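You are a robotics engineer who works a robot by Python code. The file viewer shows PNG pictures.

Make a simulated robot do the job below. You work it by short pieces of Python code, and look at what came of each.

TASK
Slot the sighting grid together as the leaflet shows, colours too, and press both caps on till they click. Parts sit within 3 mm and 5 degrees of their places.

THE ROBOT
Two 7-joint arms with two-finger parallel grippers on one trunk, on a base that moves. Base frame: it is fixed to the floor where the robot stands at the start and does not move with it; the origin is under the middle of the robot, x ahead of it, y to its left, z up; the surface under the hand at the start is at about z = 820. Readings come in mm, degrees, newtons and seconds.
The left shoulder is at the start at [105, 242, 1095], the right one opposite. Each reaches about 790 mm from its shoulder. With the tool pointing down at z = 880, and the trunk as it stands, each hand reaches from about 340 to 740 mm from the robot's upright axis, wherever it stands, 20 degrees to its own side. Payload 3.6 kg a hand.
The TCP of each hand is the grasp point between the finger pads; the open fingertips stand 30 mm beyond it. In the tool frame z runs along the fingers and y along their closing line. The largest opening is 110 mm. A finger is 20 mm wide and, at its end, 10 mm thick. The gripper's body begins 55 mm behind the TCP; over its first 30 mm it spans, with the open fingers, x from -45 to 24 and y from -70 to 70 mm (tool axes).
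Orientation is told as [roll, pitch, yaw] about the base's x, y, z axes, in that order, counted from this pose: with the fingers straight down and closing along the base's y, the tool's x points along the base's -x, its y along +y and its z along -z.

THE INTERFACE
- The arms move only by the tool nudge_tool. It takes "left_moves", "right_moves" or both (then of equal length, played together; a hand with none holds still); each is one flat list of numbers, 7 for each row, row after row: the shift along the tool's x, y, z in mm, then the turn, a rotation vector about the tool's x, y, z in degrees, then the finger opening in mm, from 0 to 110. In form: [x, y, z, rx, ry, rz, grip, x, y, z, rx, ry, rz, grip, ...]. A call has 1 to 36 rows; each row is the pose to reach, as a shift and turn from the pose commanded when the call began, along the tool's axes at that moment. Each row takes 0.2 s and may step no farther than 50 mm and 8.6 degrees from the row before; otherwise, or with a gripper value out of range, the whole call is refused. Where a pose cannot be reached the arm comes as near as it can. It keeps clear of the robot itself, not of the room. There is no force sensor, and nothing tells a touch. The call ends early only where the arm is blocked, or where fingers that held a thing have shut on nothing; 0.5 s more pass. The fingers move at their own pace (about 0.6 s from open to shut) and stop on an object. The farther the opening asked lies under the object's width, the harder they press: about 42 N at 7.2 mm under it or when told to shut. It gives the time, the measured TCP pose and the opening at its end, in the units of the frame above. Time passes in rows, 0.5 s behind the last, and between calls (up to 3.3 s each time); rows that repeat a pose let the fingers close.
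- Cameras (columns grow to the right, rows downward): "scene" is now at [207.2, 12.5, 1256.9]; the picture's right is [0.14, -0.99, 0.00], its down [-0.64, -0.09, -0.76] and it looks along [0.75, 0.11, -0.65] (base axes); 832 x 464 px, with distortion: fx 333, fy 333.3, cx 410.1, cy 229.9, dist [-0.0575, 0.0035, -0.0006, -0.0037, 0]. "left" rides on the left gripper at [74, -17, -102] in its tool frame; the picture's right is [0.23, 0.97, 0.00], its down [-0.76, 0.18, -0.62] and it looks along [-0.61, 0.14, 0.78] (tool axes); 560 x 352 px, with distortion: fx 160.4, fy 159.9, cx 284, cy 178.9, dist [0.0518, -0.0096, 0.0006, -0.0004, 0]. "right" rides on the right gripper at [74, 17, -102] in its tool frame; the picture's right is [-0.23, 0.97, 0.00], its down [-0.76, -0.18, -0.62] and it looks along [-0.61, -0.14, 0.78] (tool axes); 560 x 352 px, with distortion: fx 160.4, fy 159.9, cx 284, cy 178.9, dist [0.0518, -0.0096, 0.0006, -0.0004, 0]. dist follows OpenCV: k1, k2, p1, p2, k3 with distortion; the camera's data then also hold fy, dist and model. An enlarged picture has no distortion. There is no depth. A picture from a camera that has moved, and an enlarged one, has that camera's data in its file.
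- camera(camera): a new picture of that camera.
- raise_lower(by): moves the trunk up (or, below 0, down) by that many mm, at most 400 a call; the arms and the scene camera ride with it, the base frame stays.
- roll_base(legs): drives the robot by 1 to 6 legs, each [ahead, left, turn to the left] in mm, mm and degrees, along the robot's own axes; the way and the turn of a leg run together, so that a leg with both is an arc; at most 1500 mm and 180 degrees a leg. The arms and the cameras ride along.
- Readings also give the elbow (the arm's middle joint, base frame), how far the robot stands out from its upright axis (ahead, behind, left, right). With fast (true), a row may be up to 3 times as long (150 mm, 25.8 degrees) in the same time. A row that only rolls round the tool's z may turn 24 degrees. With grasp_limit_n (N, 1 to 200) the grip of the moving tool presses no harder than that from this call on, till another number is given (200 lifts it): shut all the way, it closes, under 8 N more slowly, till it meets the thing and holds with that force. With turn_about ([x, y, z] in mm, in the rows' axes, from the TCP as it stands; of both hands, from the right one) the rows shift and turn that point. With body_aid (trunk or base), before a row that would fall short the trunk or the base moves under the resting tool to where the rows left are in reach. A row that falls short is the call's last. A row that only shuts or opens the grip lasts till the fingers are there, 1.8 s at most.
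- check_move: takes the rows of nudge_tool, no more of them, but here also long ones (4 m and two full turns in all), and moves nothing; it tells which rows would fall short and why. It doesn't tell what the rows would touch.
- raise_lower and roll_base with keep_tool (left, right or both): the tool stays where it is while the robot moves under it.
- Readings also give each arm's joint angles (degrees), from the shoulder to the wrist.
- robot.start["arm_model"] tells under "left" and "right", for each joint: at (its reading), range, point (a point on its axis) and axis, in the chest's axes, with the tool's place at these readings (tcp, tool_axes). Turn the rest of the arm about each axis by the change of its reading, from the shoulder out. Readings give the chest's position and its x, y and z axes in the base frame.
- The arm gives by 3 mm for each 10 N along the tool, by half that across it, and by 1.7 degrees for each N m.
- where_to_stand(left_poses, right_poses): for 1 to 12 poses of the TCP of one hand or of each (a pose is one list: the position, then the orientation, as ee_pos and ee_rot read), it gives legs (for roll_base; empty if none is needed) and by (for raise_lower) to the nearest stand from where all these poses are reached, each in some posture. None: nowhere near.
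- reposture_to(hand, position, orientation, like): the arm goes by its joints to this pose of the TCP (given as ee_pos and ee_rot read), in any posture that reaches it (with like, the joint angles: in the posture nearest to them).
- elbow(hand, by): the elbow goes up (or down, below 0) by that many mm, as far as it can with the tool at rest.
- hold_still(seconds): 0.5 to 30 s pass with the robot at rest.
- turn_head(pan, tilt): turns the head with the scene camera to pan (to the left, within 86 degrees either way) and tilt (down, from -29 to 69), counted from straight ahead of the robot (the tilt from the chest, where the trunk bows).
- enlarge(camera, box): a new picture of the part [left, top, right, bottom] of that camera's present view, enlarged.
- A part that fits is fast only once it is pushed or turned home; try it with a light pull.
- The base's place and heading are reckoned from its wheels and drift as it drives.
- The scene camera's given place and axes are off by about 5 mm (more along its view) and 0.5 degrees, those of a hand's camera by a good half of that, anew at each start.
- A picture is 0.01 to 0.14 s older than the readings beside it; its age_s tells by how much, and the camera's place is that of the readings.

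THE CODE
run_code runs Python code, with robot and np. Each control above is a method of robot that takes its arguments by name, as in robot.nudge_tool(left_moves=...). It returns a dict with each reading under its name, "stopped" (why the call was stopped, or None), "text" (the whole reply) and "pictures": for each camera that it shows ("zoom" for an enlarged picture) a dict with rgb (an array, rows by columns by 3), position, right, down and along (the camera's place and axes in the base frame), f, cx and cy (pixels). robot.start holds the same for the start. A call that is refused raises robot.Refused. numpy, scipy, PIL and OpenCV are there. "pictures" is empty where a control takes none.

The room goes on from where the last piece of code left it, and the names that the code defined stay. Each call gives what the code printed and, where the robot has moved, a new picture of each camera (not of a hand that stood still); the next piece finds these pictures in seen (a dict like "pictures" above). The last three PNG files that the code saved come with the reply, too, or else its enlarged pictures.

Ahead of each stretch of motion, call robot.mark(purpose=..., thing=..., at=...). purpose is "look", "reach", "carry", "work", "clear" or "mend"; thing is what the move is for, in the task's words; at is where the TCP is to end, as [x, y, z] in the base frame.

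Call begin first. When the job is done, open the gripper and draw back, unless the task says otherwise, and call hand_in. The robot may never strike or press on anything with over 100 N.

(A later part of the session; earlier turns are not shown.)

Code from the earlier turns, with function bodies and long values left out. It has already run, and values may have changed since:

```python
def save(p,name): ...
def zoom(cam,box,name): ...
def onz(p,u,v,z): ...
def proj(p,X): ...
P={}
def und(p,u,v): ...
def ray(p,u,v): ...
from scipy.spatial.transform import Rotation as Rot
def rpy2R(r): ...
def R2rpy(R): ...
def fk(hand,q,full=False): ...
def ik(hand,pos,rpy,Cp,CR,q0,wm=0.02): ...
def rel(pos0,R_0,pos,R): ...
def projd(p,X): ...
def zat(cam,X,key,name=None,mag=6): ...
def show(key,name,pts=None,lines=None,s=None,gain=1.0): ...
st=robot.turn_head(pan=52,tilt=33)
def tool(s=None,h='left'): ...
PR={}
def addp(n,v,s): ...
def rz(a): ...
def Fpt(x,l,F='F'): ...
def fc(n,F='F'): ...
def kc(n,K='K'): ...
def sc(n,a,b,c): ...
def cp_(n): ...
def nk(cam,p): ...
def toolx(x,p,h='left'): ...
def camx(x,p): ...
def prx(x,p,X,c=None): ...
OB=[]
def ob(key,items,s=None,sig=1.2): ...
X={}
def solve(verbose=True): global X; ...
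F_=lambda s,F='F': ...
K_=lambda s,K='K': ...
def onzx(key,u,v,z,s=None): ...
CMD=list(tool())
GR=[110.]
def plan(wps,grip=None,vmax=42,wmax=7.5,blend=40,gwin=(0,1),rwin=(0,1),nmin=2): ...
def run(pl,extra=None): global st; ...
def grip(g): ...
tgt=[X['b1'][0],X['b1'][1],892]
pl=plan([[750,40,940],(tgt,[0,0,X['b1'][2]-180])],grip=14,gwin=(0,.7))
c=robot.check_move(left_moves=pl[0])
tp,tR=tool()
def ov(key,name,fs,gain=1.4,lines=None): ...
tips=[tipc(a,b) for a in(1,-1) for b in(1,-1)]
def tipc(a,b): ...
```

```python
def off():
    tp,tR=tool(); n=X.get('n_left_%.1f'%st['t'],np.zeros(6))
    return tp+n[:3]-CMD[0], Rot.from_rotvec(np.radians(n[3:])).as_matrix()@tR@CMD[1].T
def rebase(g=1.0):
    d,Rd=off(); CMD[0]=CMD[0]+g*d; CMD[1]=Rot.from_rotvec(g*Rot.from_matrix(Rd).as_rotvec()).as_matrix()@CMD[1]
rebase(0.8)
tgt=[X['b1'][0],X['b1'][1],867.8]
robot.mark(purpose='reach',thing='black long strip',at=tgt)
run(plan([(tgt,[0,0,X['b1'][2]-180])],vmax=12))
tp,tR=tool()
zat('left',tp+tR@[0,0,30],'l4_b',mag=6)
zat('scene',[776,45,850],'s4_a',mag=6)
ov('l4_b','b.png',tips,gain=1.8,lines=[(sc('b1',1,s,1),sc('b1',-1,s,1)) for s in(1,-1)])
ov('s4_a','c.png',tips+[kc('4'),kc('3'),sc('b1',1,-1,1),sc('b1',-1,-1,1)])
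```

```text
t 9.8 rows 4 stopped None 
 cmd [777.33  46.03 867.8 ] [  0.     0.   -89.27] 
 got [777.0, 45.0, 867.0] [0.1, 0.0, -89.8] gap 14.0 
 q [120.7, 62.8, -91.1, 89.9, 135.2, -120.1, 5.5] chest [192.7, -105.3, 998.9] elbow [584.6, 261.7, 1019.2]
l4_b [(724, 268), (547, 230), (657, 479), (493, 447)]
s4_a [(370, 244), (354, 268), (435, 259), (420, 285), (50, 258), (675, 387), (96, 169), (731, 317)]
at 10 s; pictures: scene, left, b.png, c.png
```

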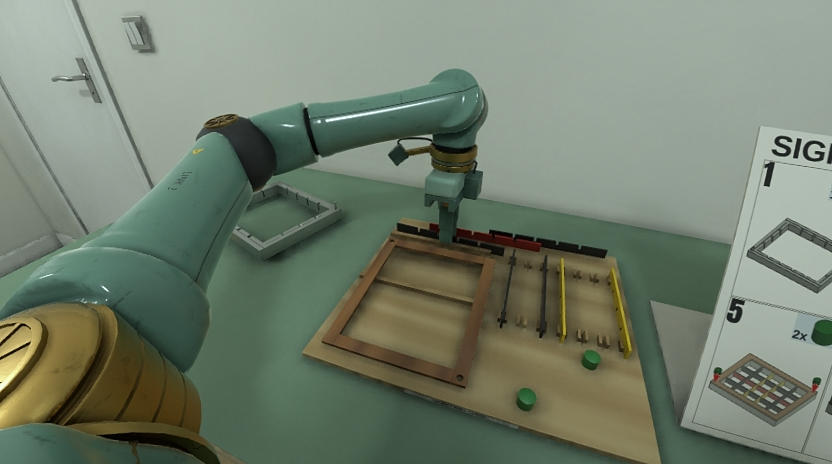

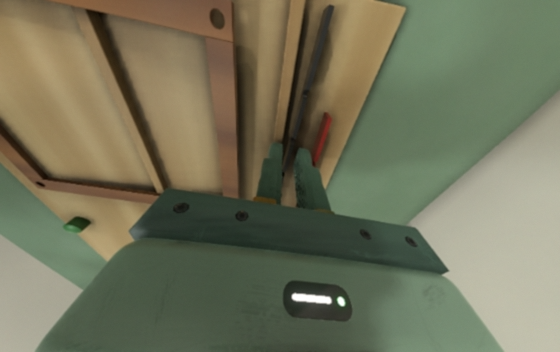

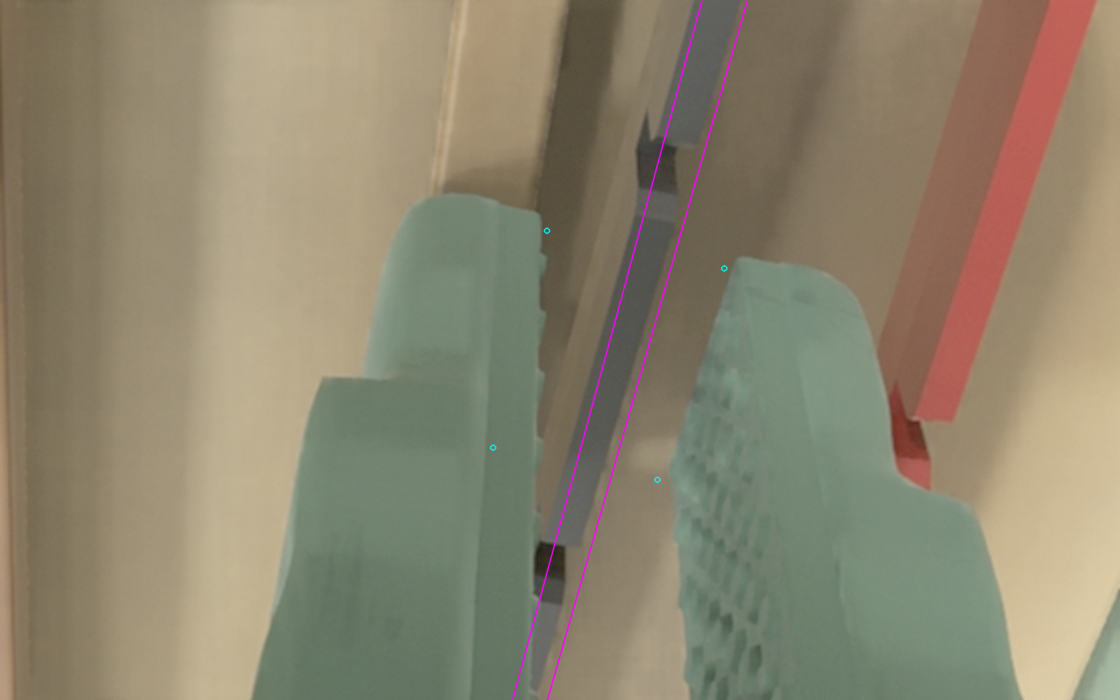

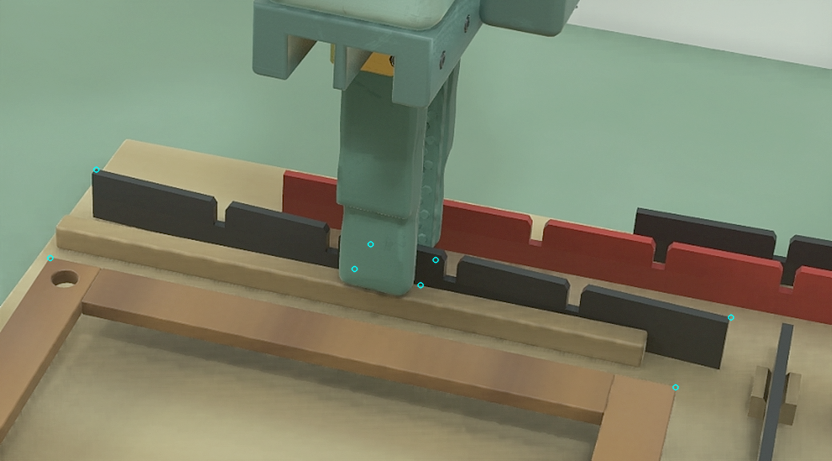

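```python
for k in ['l2_a','l2_d','l3_a','l3_b','l4_b']:
    p=P[k]; tp,tR=tool(p['st']); print(k,tR.T@(p['position']-tp),(tR.T@p['along']).round(4).tolist(),(tR.T@p['right']).round(4).tolist(),p['position'])
c=robot.camera(camera='left'); print(c.keys(),c['text'])
robot.mark(purpose='reach',thing='black long strip',at=list(CMD[0]))
grip(0)
tp,tR=tool()
zat('left',tp+tR@[0,0,30],'l5_b',mag=6)
zat('left',tp+tR@[70,0,25],'l5_a',mag=3.2)
zat('scene',[776,45,850],'s5_a',mag=6)
ov('l5_a','a.png',[kc('4'),kc('4h'),kc('4i'),sc('b1',1,0,1),sc('red',1,0,1)],gain=1.8)
ov('l5_b','b.png',tips,gain=1.8,lines=[(sc('b1',1,s,1),sc('b1',-1,s,1)) for s in(1,-1)])
ov('s5_a','c.png',tips+[kc('4'),kc('3'),sc('b1',1,-1,1),sc('b1',-1,-1,1)])
for k in ['l5_b']:
    p=P[k]; tp,tR=tool(p['st']); print(k,tR.T@(p['position']-tp),(tR.T@p['along']).round(4).tolist(),(tR.T@p['right']).round(4).tolist(),p['position'])
```

```text
l2_a [  72.82  -17.36 -103.63] [-0.6045, 0.1434, 0.7836] [0.2302, 0.9731, -0.0004] [ 494.6   13.7 1086.7]
l2_d [  72.82  -17.36 -103.63] [-0.6045, 0.1434, 0.7836] [0.2302, 0.9731, -0.0004] [ 494.6   13.7 1086.7]
l3_a [  73.48  -17.27 -101.38] [-0.6073, 0.1401, 0.7819] [0.2252, 0.9743, 0.0005] [757.3 118.5 994.9]
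l3_b [  73.48  -17.27 -101.38] [-0.6073, 0.1401, 0.7819] [0.2252, 0.9743, 0.0005] [757.3 118.5 994.9]
l4_b [  75.26  -17.66 -102.73] [-0.6077, 0.1423, 0.7812] [0.2273, 0.9738, -0.0004] [758.9 120.2 969.7]
dict_keys(['stopped', 'text', 'taken', 'pictures']) taken
t 10.4 rows 1 stopped None 
 cmd [777.33  46.03 867.8 ] [  0.     0.   -89.27] 
 got [777.0, 45.8, 868.1] [0.1, 0.0, -89.8] gap 1.5 
 q [120.8, 62.9, -91.1, 90.0, 135.3, -120.3, 5.7] chest [192.7, -105.3, 998.9] elbow [583.6, 263.7, 1020.8]
l5_a [(76, -42), (-10, 67), (-91, 171), (701, -23), (705, 672)]
l5_b [(645, 253), (626, 249), (583, 468), (566, 465)]
s5_a [(358, 251), (356, 254), (424, 267), (422, 270), (47, 258), (673, 387), (93, 169), (728, 317)]
l5_b [  74.36  -17.56 -102.83] [-0.6068, 0.1432, 0.7818] [0.2287, 0.9735, -0.0008] [759.  120.1 970.9]
at 10 s; pictures: scene, left, a.png, b.png, c.png
```

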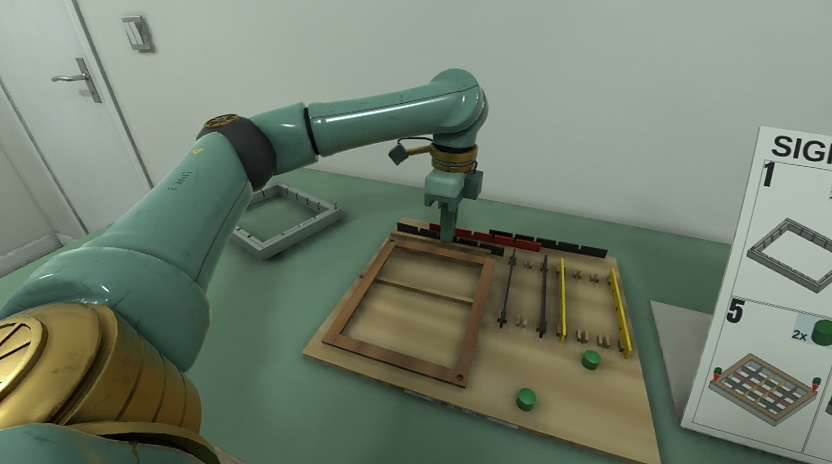

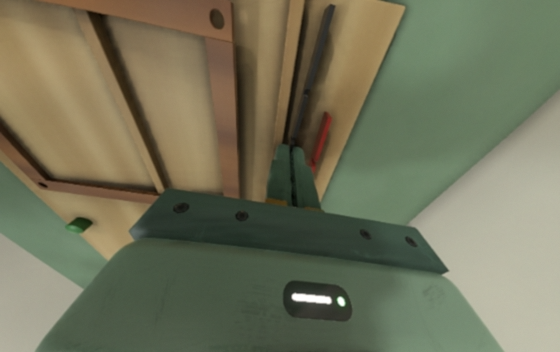

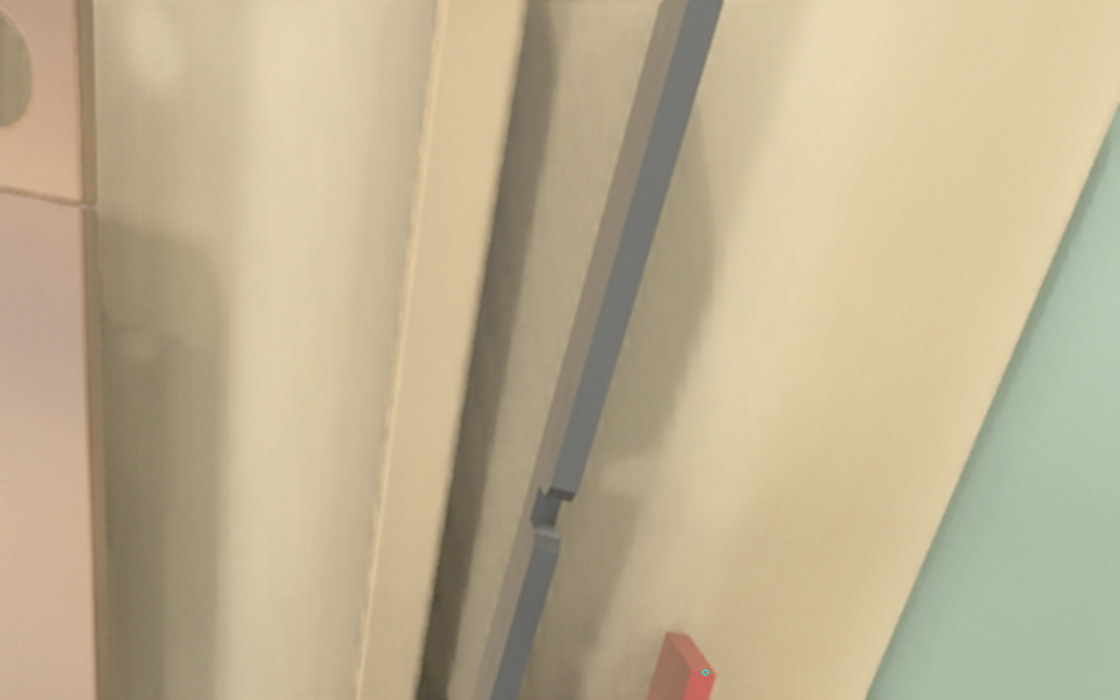

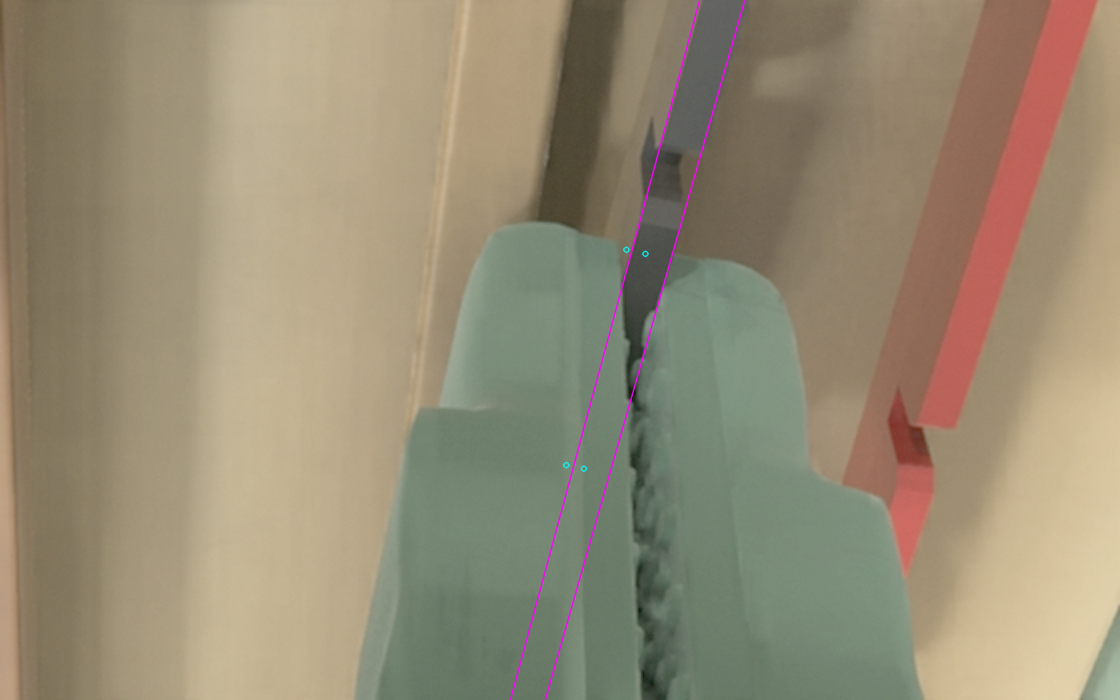

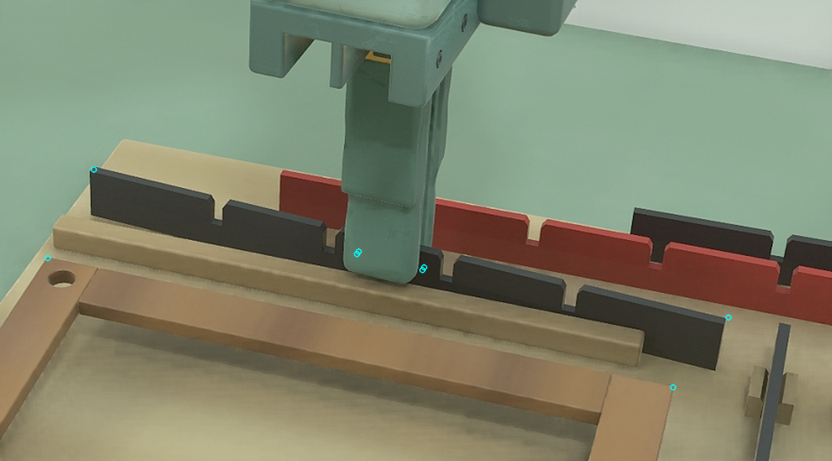

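```python
def camR(p):
    R=np.stack([p['right'],p['down'],p['along']],1); U,_,V=np.linalg.svd(R); return U@V
ks=['l2_a','l3_a','l4_b','l5_b']
MR=Rot.from_matrix([tool(P[k]['st'])[1].T@camR(P[k]) for k in ks]).mean().as_matrix()
MP=np.array([74.0,-17.4,-102.4])
def toolcam(p):
    R=camR(p)@MR.T; return np.array(p['position'])-R@MP,R
TC={P[k]['st']['t']:toolcam(P[k]) for k in ks}
for t in TC: print(t,TC[t][0],R2rpy(TC[t][1]))
def toolx(x,p,h='left'):
    tp,tR=TC[p['st']['t']]; n=x.get(nk(h,p),np.zeros(6))
    return tp+n[:3],Rot.from_rotvec(np.radians(n[3:])).as_matrix()@tR
def now():
    if st['t'] not in TC: TC[st['t']]=toolcam(robot.camera(camera='left')['pictures']['left'])
    return TC[st['t']]
def off():
    tp,tR=now(); n=X.get('n_left_%.1f'%st['t'],np.zeros(6))
    return tp+n[:3]-CMD[0], Rot.from_rotvec(np.radians(n[3:])).as_matrix()@tR@CMD[1].T
_run=run
def run(pl,extra=None):
    _run(pl,extra); tp,tR=now(); print(' cam',tp,R2rpy(tR),'d',tp-CMD[0])
tips=[tipc(a,b) for a in(1,-1) for b in(1,-1)]
tgt=Fpt(X,[0,-36,39.5+5])
a=CMD[0].copy(); a[2]=935; b=tgt.copy(); b[2]=935
pl=plan([a,b,(tgt,[0,0,X['F'][2]-180])],rwin=(.15,.85),blend=35)
c=robot.check_move(left_moves=pl[0]); print(c['text'])
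if 'every row' in c['text']:
    robot.mark(purpose='carry',thing='black long strip',at=list(tgt)); run(pl)
```

```text
5.3 [568.39  -4.36 984.26] [ -0.02   0.02 -26.96]
8.6 [775.57  44.98 892.31] [ -0.34   0.07 -88.86]
9.8 [776.74  46.12 867.43] [  0.13  -0.07 -89.83]
10.4 [776.96  46.13 868.57] [  0.14  -0.02 -89.75]
every row is in reach
t 14.2 rows 16 stopped None 
 cmd [756.83 381.32 887.51] [   0.      0.   -103.74] 
 got [757.7, 380.5, 886.3] [0.2, 0.0, -103.7] gap 1.5 
 q [124.3, 91.4, -85.2, 69.2, 133.6, -135.1, -49.6] chest [192.6, -105.2, 998.9] elbow [477.8, 369.5, 999.5]
 cam [757.92 381.18 887.58] [   0.15   -0.02 -103.85] d [ 1.09 -0.14  0.06]
at 14 s; pictures: scene, left
```

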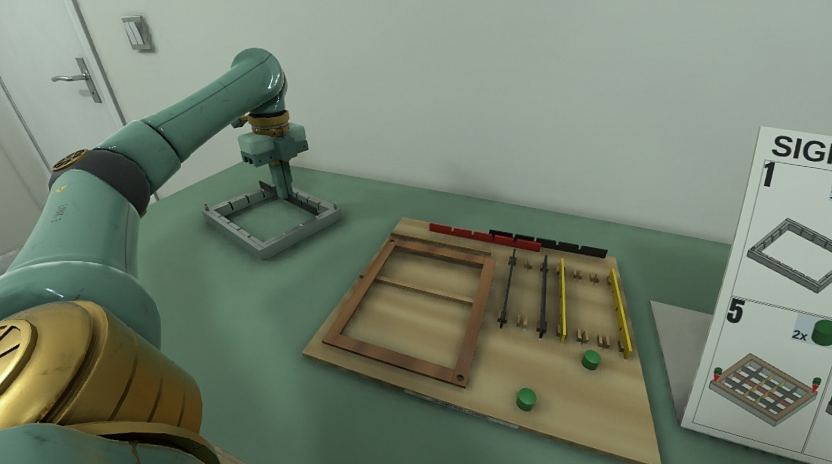

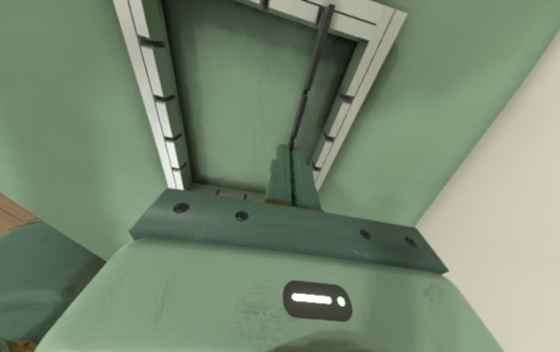

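```python
def zbox(cam,box,key):
    p=robot.enlarge(camera=cam,box=box)['pictures']['zoom']; p['cam']=cam; p['st']={k:v for k,v in st.items() if k not in('pictures','text')}; P[key]=p; return p
# held strip: offset of its bottom centre in tool axes + small turns
def hs(n,a,b,c,long=True,u=None):
    def f(x,p):
        tp,tR=toolx(x,p); L=x['Sd'][0 if long else 1]; h=x[n]
        return tp+tR@(h[:3]+Rot.from_rotvec(np.radians(h[3:])).apply([a*L/2 if u is None else u,b*x['Sd'][2]/2,-c*x['Sd'][3]]))
    return f
addp('H1',[0,0,39.5,0,0,0],[1.5,.3,1.5,.7,1,.2]); X['H1']=PR['H1'][0].copy()
zbox('left',[290,0,410,60],'l6_a')
zbox('left',[160,160,270,215],'l6_b')
zat('scene',Fpt(X,[0,-10,3]),'s6_a',mag=5.5)
ov('l6_a','a.png',[fc('D'),fc('Di'),fc('Dib'),hs('H1',1,1,1),hs('H1',1,-1,1),hs('H1',1,-1,0)],gain=1.5)
ov('l6_b','b.png',[fc('Bi'),fc('Bib')],gain=1.5)
ov('s6_a','c.png',[fc(n) for n in ['A','Ai','B','Bi','C','Ci','D']]+[hs('H1',1,-1,1),hs('H1',1,-1,0),hs('H1',-1,1,1),hs('H1',-1,1,0),hs('H1',-1,-1,0)])
```

```text
l6_a [(1074, 155), (737, 383), (632, 390), (417, 53), (368, 36), (317, 86)]
l6_b [(242, 415), (323, 298)]
s6_a [(-11, 256), (55, 253), (312, 474), (331, 430), (758, 245), (695, 249), (420, 94), (306, 95), (316, 131), (623, 239), (630, 279), (623, 282)]
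at 14 s; pictures: a.png, b.png, c.png
```

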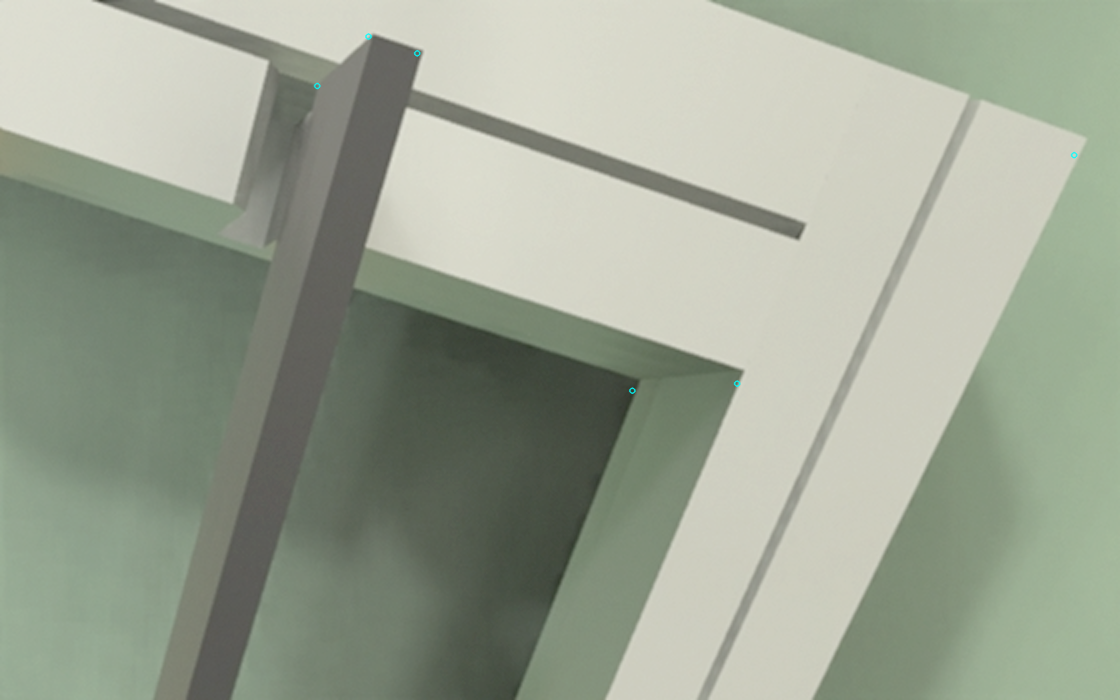

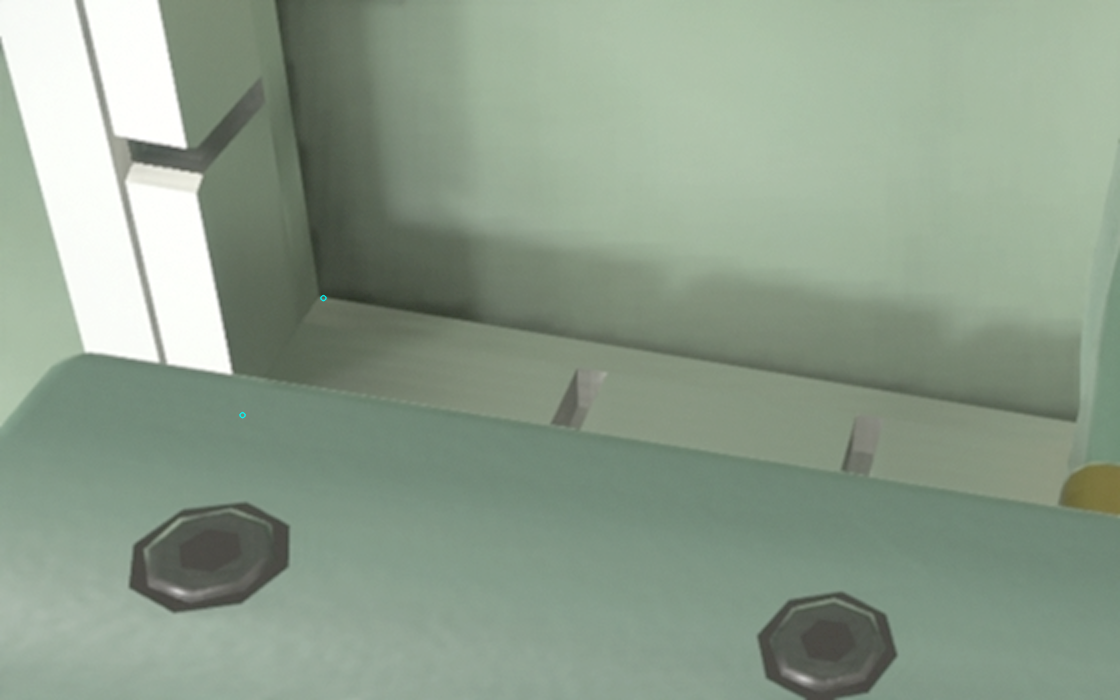

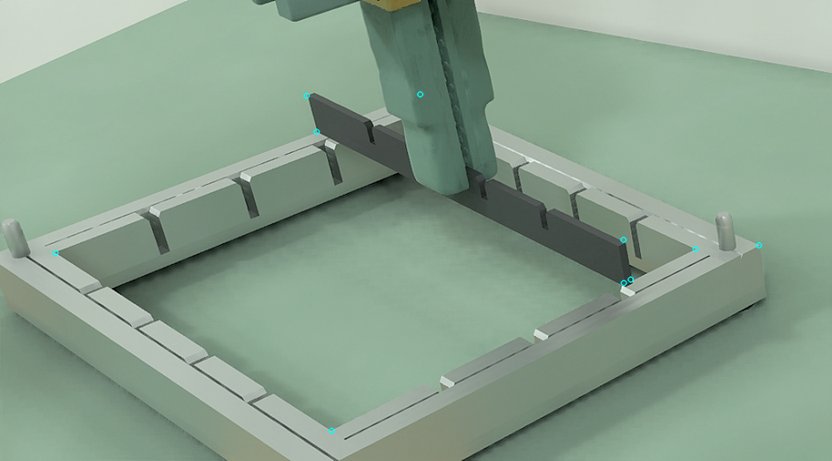

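```python
addp('slot',[36,3.6,7,16],[.5,1,2,1]) # pitch,width,mouth,depth
def sl(wall,k,side,where,F='F'):
    # wall '+u','-u','+v','-v'; k index (pitch units); side +-1; where 'top' / 'bot' on inner face
    def f(x,p):
        L,W,H,w=x['Fd']; pi,wd,mo,de=x['slot']; s=1 if wall[0]=='+' else -1
        t=k*pi+side*(mo if where=='top' else wd)/2; z=0 if where=='top' else -de
        return Fpt(x,[s*(L/2-w),t,z] if wall[1]=='u' else [t,s*(W/2-w),z],F)
    return f
ob('l6_a',F_('D 1087 139,Di 744 370,Dib 640 379')+[(hs('H1',1,1,1),423,50),(hs('H1',1,-1,1),373,33),(hs('H1',1,-1,0),321,83),(sl('+u',-1,1,'top'),233,203),(sl('+u',-1,1,'bot'),221,233),(sl('+u',-1,-1,'bot'),264,246)])
ob('l6_b',F_('Bib 319 296')+[(sl('-u',1,1,'bot'),578,369),(sl('-u',1,-1,'bot'),607,373),(sl('-u',0,1,'bot'),855,414),(sl('-u',0,-1,'bot'),882,418),(sl('+v',-1.5,1,'top'),187,148),(sl('+v',-1.5,-1,'top'),197,192)])
ob('s6_a',F_('Ai 55 253,Bi 331 431,C 758 245,Ci 695 249')+[(hs('H1',1,-1,1),308,95),(hs('H1',1,-1,0),317,130),(hs('H1',-1,1,1),624,240),(hs('H1',-1,-1,0),625,282),(hs('H1',-1,-1,1),617,243)])
for n in PR:
    if n.startswith('n_left'): PR[n]=(PR[n][0],np.array([.3,.3,.3,.06,.06,.06]))
solve(['scene','left','F','Fd','slot','zt','ztray','Sd','tip','H1']+[n for n in PR if n.startswith('n_left')])
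def inF(Xw,F='F'): return rz(X[F][2]).T@(Xw-Fpt(X,[0,0,0],F))
for a in(1,-1): print(inF(hs('H1',a,0,0)(X,P['l6_a'])),inF(hs('H1',a,0,1)(X,P['l6_a'])))
for u,v in [(270,61),(407,107),(412,90),(275,72)]: print(inF(onzx('l6_a',u,v,Fpt(X,[0,0,0])[2])))
```

```text
rms 0.65
  out 2 fr_a (127.0, 240.0) [-2.91 -0.86]
  out 8 fr_b (722.0, 241.0) [ 1.35 -2.6 ]
  out 72 h1_e (294.0, 221.0) [-4.44 -1.46]
scene [ 4.94 -0.33  4.74 -0.04  0.11  0.33 -0.  ] +- [0.63 0.73 1.08 0.05 0.07 0.06 0.  ]
left [-3.34 -0.24 -0.23  0.23 -0.16  0.02  0.  ] +- [0.26 0.49 0.7  0.1  0.07 0.07 0.  ]
F [721.98 390.41  76.19] +- [0.35 0.37 0.08]
Fd [211.83 175.64  21.93  15.96] +- [0.31 0.24 0.14 0.08]
slot [35.94  3.53  6.13 16.03] +- [0.11 0.2  0.3  0.31]
zt [821.3] +- [0.73]
ztray [828.77] +- [0.76]
Sd [192.92 156.51   2.96  15.63] +- [0.34 0.39 0.13 0.15]
tip [ 9.99 30.17  0.76] +- [0.16 0.62 0.18]
H1 [-0.11 -0.05 38.88 -0.1   0.11  0.01] +- [0.28 0.21 0.75 0.47 0.15 0.11]
n_left_5.3 [-0.2  -0.14 -0.09 -0.01  0.01 -0.04] +- [0.27 0.26 0.26 0.06 0.06 0.05]
n_left_3.8 [0. 0. 0. 0. 0. 0.] +- [0.3  0.3  0.3  0.06 0.06 0.06]
n_left_8.6 [ 0.08  0.22  0.1   0.01 -0.    0.01] +- [0.28 0.24 0.27 0.06 0.06 0.06]
n_left_14.2 [ 0.09 -0.09 -0.02 -0.    0.    0.04] +- [0.28 0.28 0.27 0.06 0.06 0.05]
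[ 95.89 -37.29   5.59] [ 95.86 -37.23  21.22]
[-97.04 -37.24   5.3 ] [-97.06 -37.17  20.93]
[ 96.97 -32.89   0.  ]
[ 97.   -42.57   0.  ]
[ 97.82 -42.57   0.  ]
[ 96.56 -33.39   0.  ]
at 14 s; pictures: none, as the robot has not moved
```

```python
RF=rz(X['F'][2])
a=CMD[0]+RF@[0.57,1.3,-2]; b=CMD[0]+RF@[0.57,1.3,-10.5]
robot.mark(purpose='carry',thing='black long strip',at=list(CMD[0]+RF@[0.57,1.3,-21.4]))
run(plan([a,(b,None)],vmax=4,blend=1))
zbox('left',[290,0,410,60],'l7_a')
zat('scene',Fpt(X,[0,-10,3]),'s7_a',mag=5.5)
ov('l7_a','a.png',[fc('D'),fc('Di'),fc('Dib'),hs('H1',1,1,1),hs('H1',1,-1,1),hs('H1',1,-1,0)],gain=1.5)
ov('s7_a','c.png',[fc(n) for n in ['A','Ai','B','Bi','C','Ci','D']]+[hs('H1',1,-1,1),hs('H1',1,-1,0),hs('H1',-1,1,1),hs('H1',-1,1,0),hs('H1',-1,-1,0)])
for a in(1,-1): print(inF(hs('H1',a,0,0)(X,P['l7_a'])))
```

```text
t 16.0 rows 4 stopped None 
 cmd [755.71 382.18 877.01] [   0.      0.   -103.74] 
 got [759.0, 382.3, 876.8] [-0.1, -0.1, -103.8] gap 1.5 
 q [123.1, 91.8, -86.1, 69.3, 132.4, -132.1, -51.6] chest [192.2, -105.1, 999.0] elbow [474.3, 369.8, 999.5]
 cam [757.51 382.2  876.29] [  -0.04   -0.   -103.92] d [ 1.8   0.02 -0.72]
l7_a [(1191, 134), (816, 384), (693, 392), (423, 50), (374, 33), (322, 83)]
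s7_a [(-9, 257), (57, 253), (313, 474), (332, 431), (759, 245), (696, 249), (421, 94), (312, 121), (322, 156), (626, 269), (633, 308), (627, 311)]
[ 96.85 -36.6   -5.64]
[-96.07 -36.17  -6.  ]
at 16 s; pictures: scene, left, a.png, c.png
```

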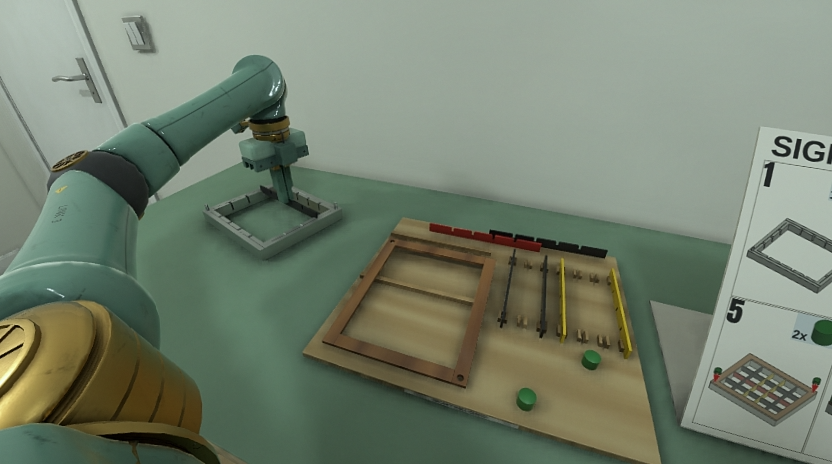

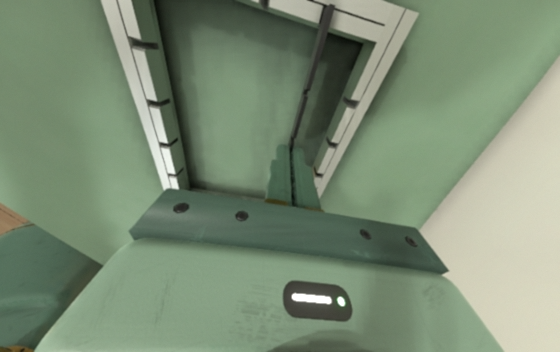

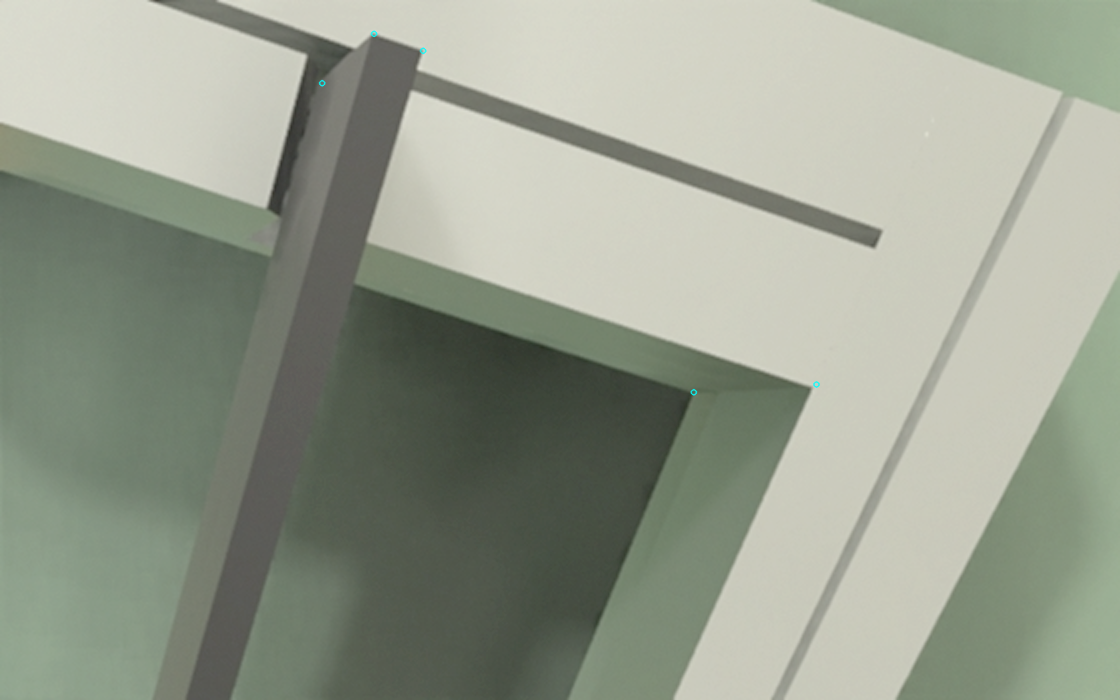

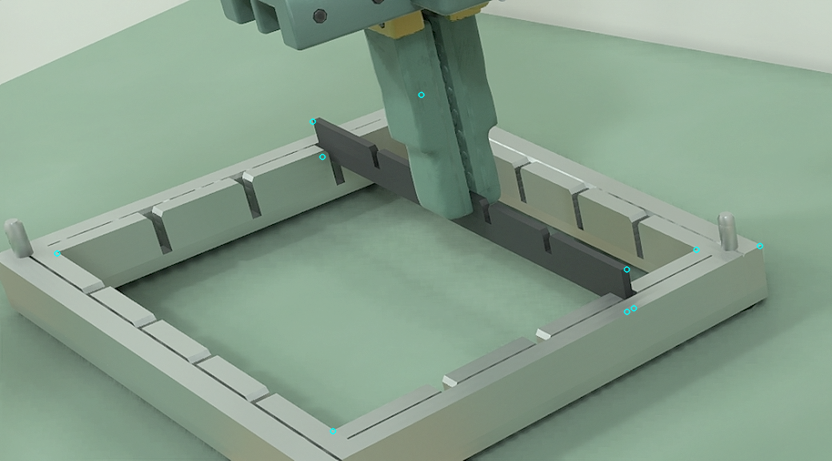

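```python
run(plan([(CMD[0]+RF@[-0.2,0.2,-10.4],None)],vmax=5))
def release(up=32,g=14,thing=''):
    t=CMD[0]+[0,0,up]; robot.mark(purpose='clear',thing=thing,at=list(t))
    GR[0]=g; pl=plan([(t,None)],vmax=20)
    run(([0.]*6+[float(g)]+pl[0],)+pl[1:])
release(thing='black long strip')
zat('scene',Fpt(X,[0,0,-5]),'s8_a',mag=5.5)
ov('s8_a','a.png',[fc(n) for n in ['A','Ai','B','Bi','C','Ci','D']])
zbox('left',[270,0,410,80],'l8_a')
ov('l8_a','b.png',[fc('D'),fc('Di'),fc('Dib')],gain=1.5)
def spt(n,u,z): return np.r_[X[n][:2],0]+rz(X[n][2])@[u,0,0]+[0,0,z]
tgt=spt('red',10,863.2); b=tgt.copy(); b[2]=915; a=CMD[0]+[0,-15,18]
pl=plan([a,b,(tgt,[0,0,X['red'][2]-180+0.4])],rwin=(.1,.75),blend=30)
c=robot.check_move(left_moves=pl[0]); print(c['text'])
```

```text
t 17.2 rows 4 stopped None 
 cmd [755.47 382.03 866.61] [   0.      0.   -103.74] 
 got [757.3, 381.7, 866.1] [0.2, 0.0, -104.0] gap 1.5 
 q [121.9, 92.6, -87.0, 70.3, 131.0, -128.4, -53.7] chest [192.5, -105.3, 999.0] elbow [469.8, 373.2, 992.7]
 cam [757.08 380.86 866.42] [   0.18   -0.21 -103.94] d [ 1.62 -1.18 -0.19]
t 18.5 rows 3 stopped None 
 cmd [755.47 382.03 898.61] [   0.      0.   -103.74] 
 got [757.1, 381.4, 898.6] [0.2, 0.0, -104.0] gap 13.9 
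 q [123.7, 90.9, -82.3, 68.3, 135.5, -139.0, -47.4] chest [192.5, -105.1, 999.0] elbow [484.5, 368.3, 999.3]
 cam [757.1  382.18 899.3 ] [   0.21   -0.18 -103.98] d [1.64 0.15 0.68]
s8_a [(12, 229), (78, 225), (334, 446), (353, 403), (780, 217), (717, 221), (442, 66)]
l8_a [(1014, 150), (751, 330), (672, 334)]
every row is in reach
at 19 s; pictures: scene, left, a.png, b.png
```

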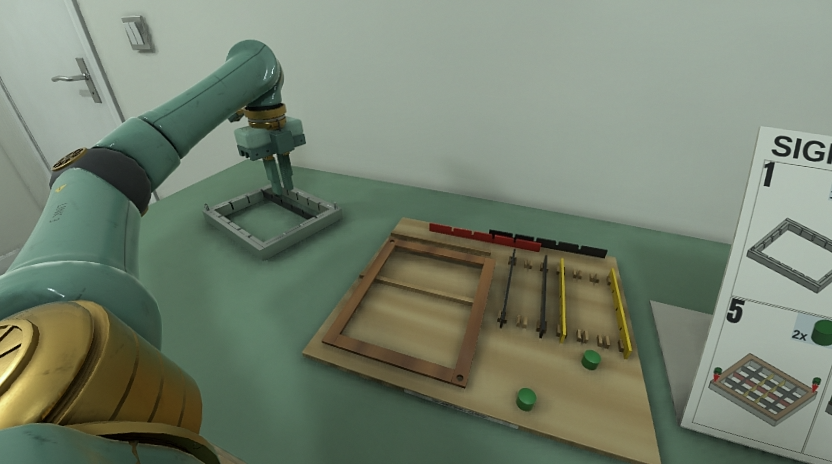

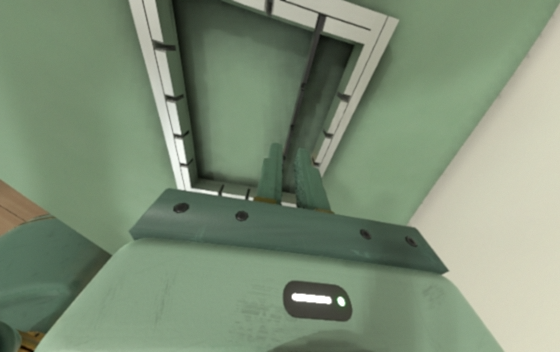

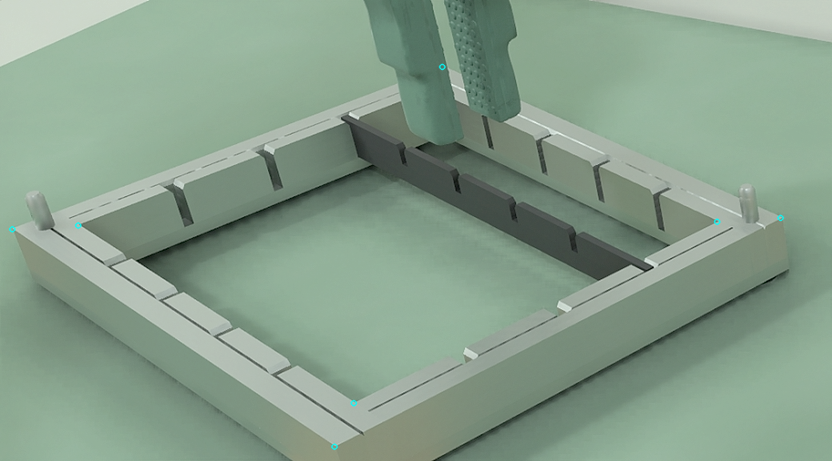

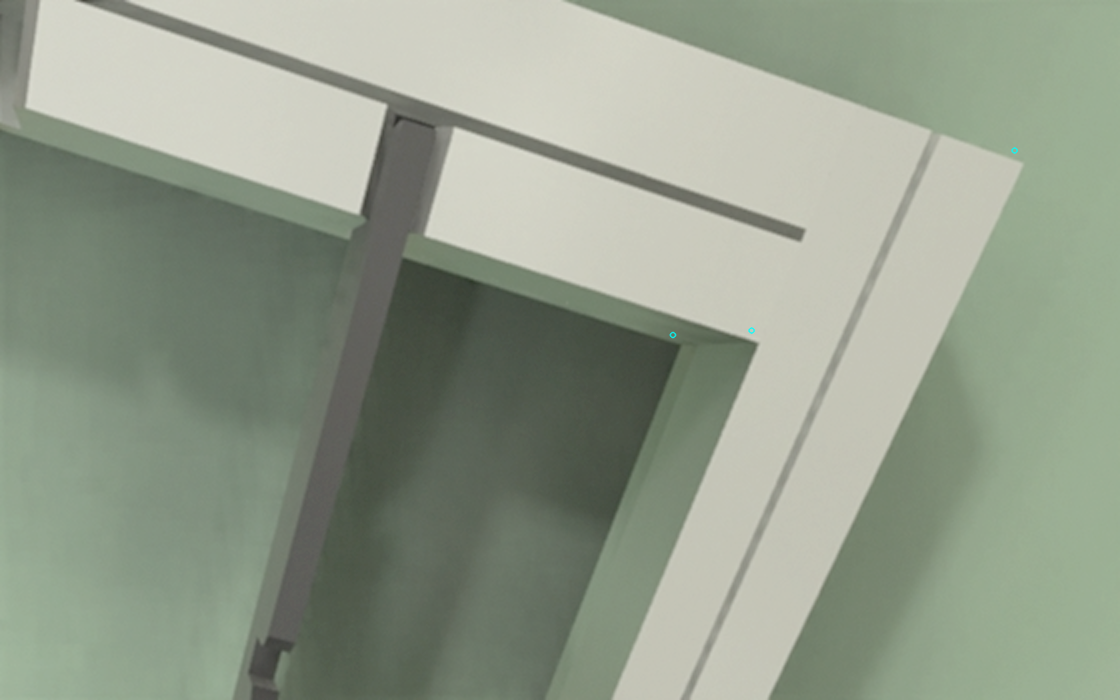

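```python
robot.mark(purpose='reach',thing='red long strip',at=list(tgt)); run(pl)
def pickview(n,tag):
    tp,tR=now()
    zat('left',tp+tR@[20,0,30],'l%s_b'%tag,mag=4)
    zat('scene',tp+[0,0,-20],'s%s_a'%tag,mag=6)
    ov('l%s_b'%tag,'b.png',tips,gain=1.8,lines=[(sc(n,1,s,1),sc(n,-1,s,1)) for s in(1,-1)])
    ov('s%s_a'%tag,'c.png',tips+[sc(n,1,-1,1),sc(n,-1,-1,1)])
    print('tcp in strip axes',rz(X[n][2]).T@(tp-np.r_[X[n][:2],X['ztray']]),'yaw diff',(R2rpy(tR)[2]-X[n][2]+90)%180-90)
pickview('red','9')
```

```text
t 22.2 rows 16 stopped None 
 cmd [806.29   2.72 863.2 ] [  0.     0.   -85.15] 
 got [806.1, 2.2, 863.4] [0.2, -0.2, -85.5] gap 13.9 
 q [115.5, 53.1, -85.2, 78.9, 132.8, -121.7, 9.5] chest [192.5, -105.3, 999.3] elbow [610.4, 213.9, 1012.9]
 cam [805.94   1.13 863.76] [  0.16  -0.08 -85.59] d [-0.35 -1.59  0.56]
l9_b [(640, 448), (508, 420), (594, 592), (471, 567)]
s9_a [(362, 235), (352, 262), (429, 247), (420, 276), (107, 167), (774, 291)]
tcp in strip axes [ 8.44  0.47 34.99] yaw diff -0.04381433011036506
at 22 s; pictures: scene, left, b.png, c.png
```

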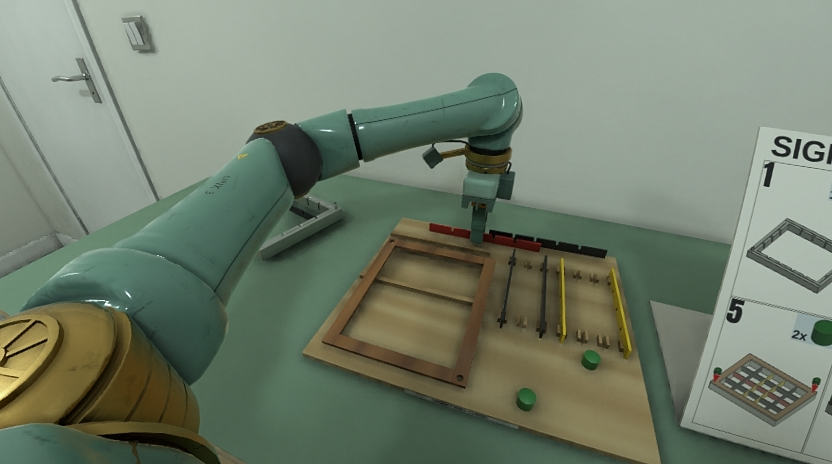

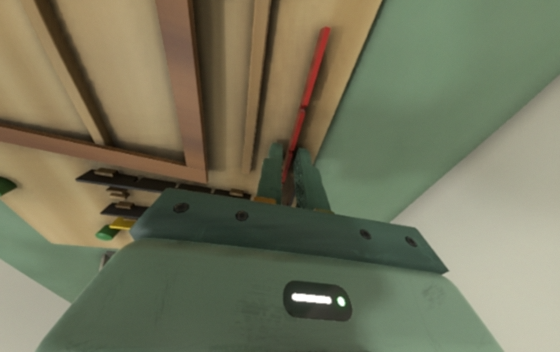

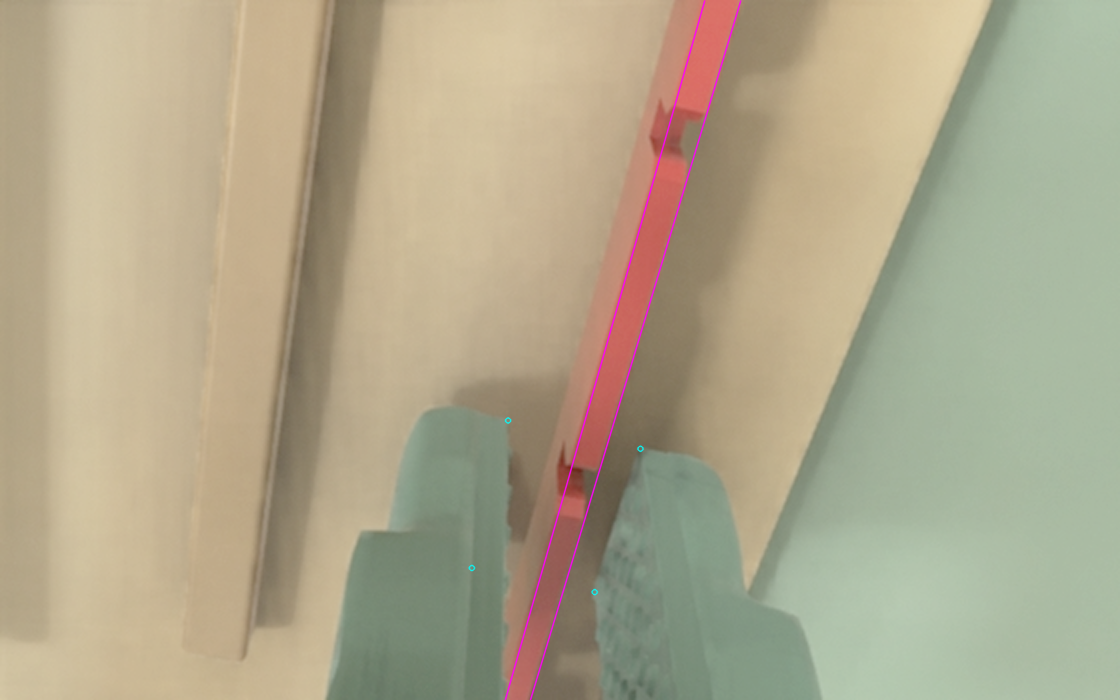

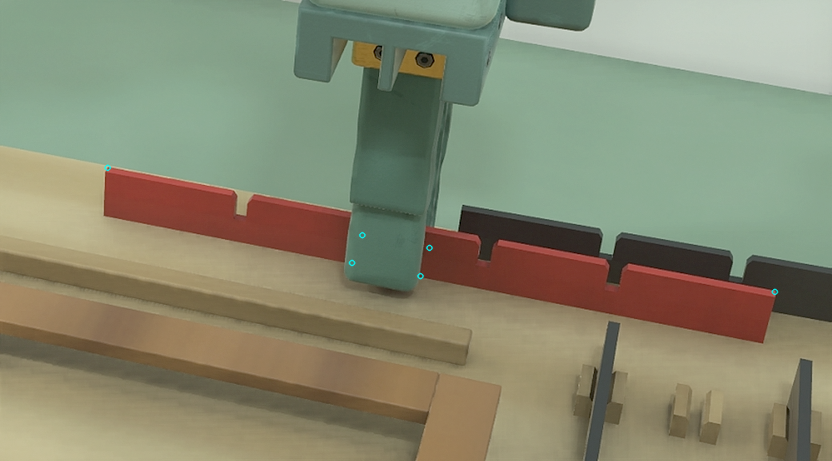

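```python
grip(0)
addp('H2',[-8.6,0,34.8,0,0,0],[1.5,.3,1.,.5,1,.2]); X['H2']=PR['H2'][0].copy()
DF=np.array([1.3,-0.2,0.0])
def carry(tgt,yaw,thing,zc=925):
    a=CMD[0].copy(); a[2]=zc; b=tgt.copy(); b[2]=zc
    pl=plan([a,b,(tgt,[0,0,yaw])],rwin=(.15,.85),blend=30)
    c=robot.check_move(left_moves=pl[0]); print(c['text']); assert 'every row' in c['text']
    robot.mark(purpose='carry',thing=thing,at=list(tgt)); run(pl)
assert st['left_finger_gap']>0.6
carry(Fpt(X,[8.6-0.4,-0.3,34.8+4.5])-DF,X['F'][2]-180+0.15,'red long strip')
def hoverview(H,tag,F='F',box=[250,0,410,80]):
    zbox('left',box,'l%s_a'%tag)
    zbox('left',[180,165,400,225],'l%s_b'%tag)
    zat('scene',Fpt(X,[0,0,0],F),'s%s_a'%tag,mag=5.5)
    ov('l%s_a'%tag,'a.png',[hs(H,1,1,1),hs(H,1,-1,1),hs(H,1,-1,0)]+[sl('+u',k,s,'top',F) for k in(1,0,-1) for s in(1,-1)],gain=1.5)
    ov('l%s_b'%tag,'b.png',[fc('Bib',F),fc('Cib',F)],gain=1.5)
    ov('s%s_a'%tag,'c.png',[fc(n,F) for n in ['A','Ai','B','Bi','C','Ci','D','Di']]+[hs(H,1,-1,1),hs(H,1,-1,0),hs(H,-1,1,1),hs(H,-1,-1,1),hs(H,-1,-1,0)])
hoverview('H2','10')
```

```text
t 23.5 rows 1 stopped None 
 cmd [806.29   2.72 863.2 ] [  0.     0.   -85.15] 
 got [806.7, 1.4, 863.2] [0.1, -0.1, -85.5] gap 2.2 
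 q [115.4, 53.1, -85.2, 78.9, 132.8, -121.7, 9.5] chest [192.5, -105.2, 999.3] elbow [610.2, 215.8, 1010.1]
 cam [806.52   1.71 862.59] [  0.12  -0.12 -85.47] d [ 0.23 -1.01 -0.61]
every row is in reach
t 27.7 rows 19 stopped None 
 cmd [722.92 398.5  882.53] [   0.      0.   -103.66] 
 got [725.6, 398.5, 882.7] [0.1, 0.1, -104.0] gap 2.2 
 q [129.5, 98.2, -88.8, 76.1, 135.2, -138.1, -47.7] chest [191.8, -104.4, 998.4] elbow [446.9, 383.6, 985.6]
 cam [723.93 397.52 882.98] [  -0.01    0.01 -104.19] d [ 1.   -0.98  0.45]
l10_a [(566, 180), (530, 168), (495, 187), (59, 144), (127, 164), (442, 260), (504, 278), (793, 365), (850, 383)]
l10_b [(205, 342), (709, 421)]
s10_a [(17, 240), (82, 236), (337, 456), (356, 412), (780, 228), (717, 232), (444, 78), (433, 101), (246, 113), (257, 149), (556, 269), (548, 272), (557, 313)]
at 28 s; pictures: scene, left, a.png, b.png, c.png
```

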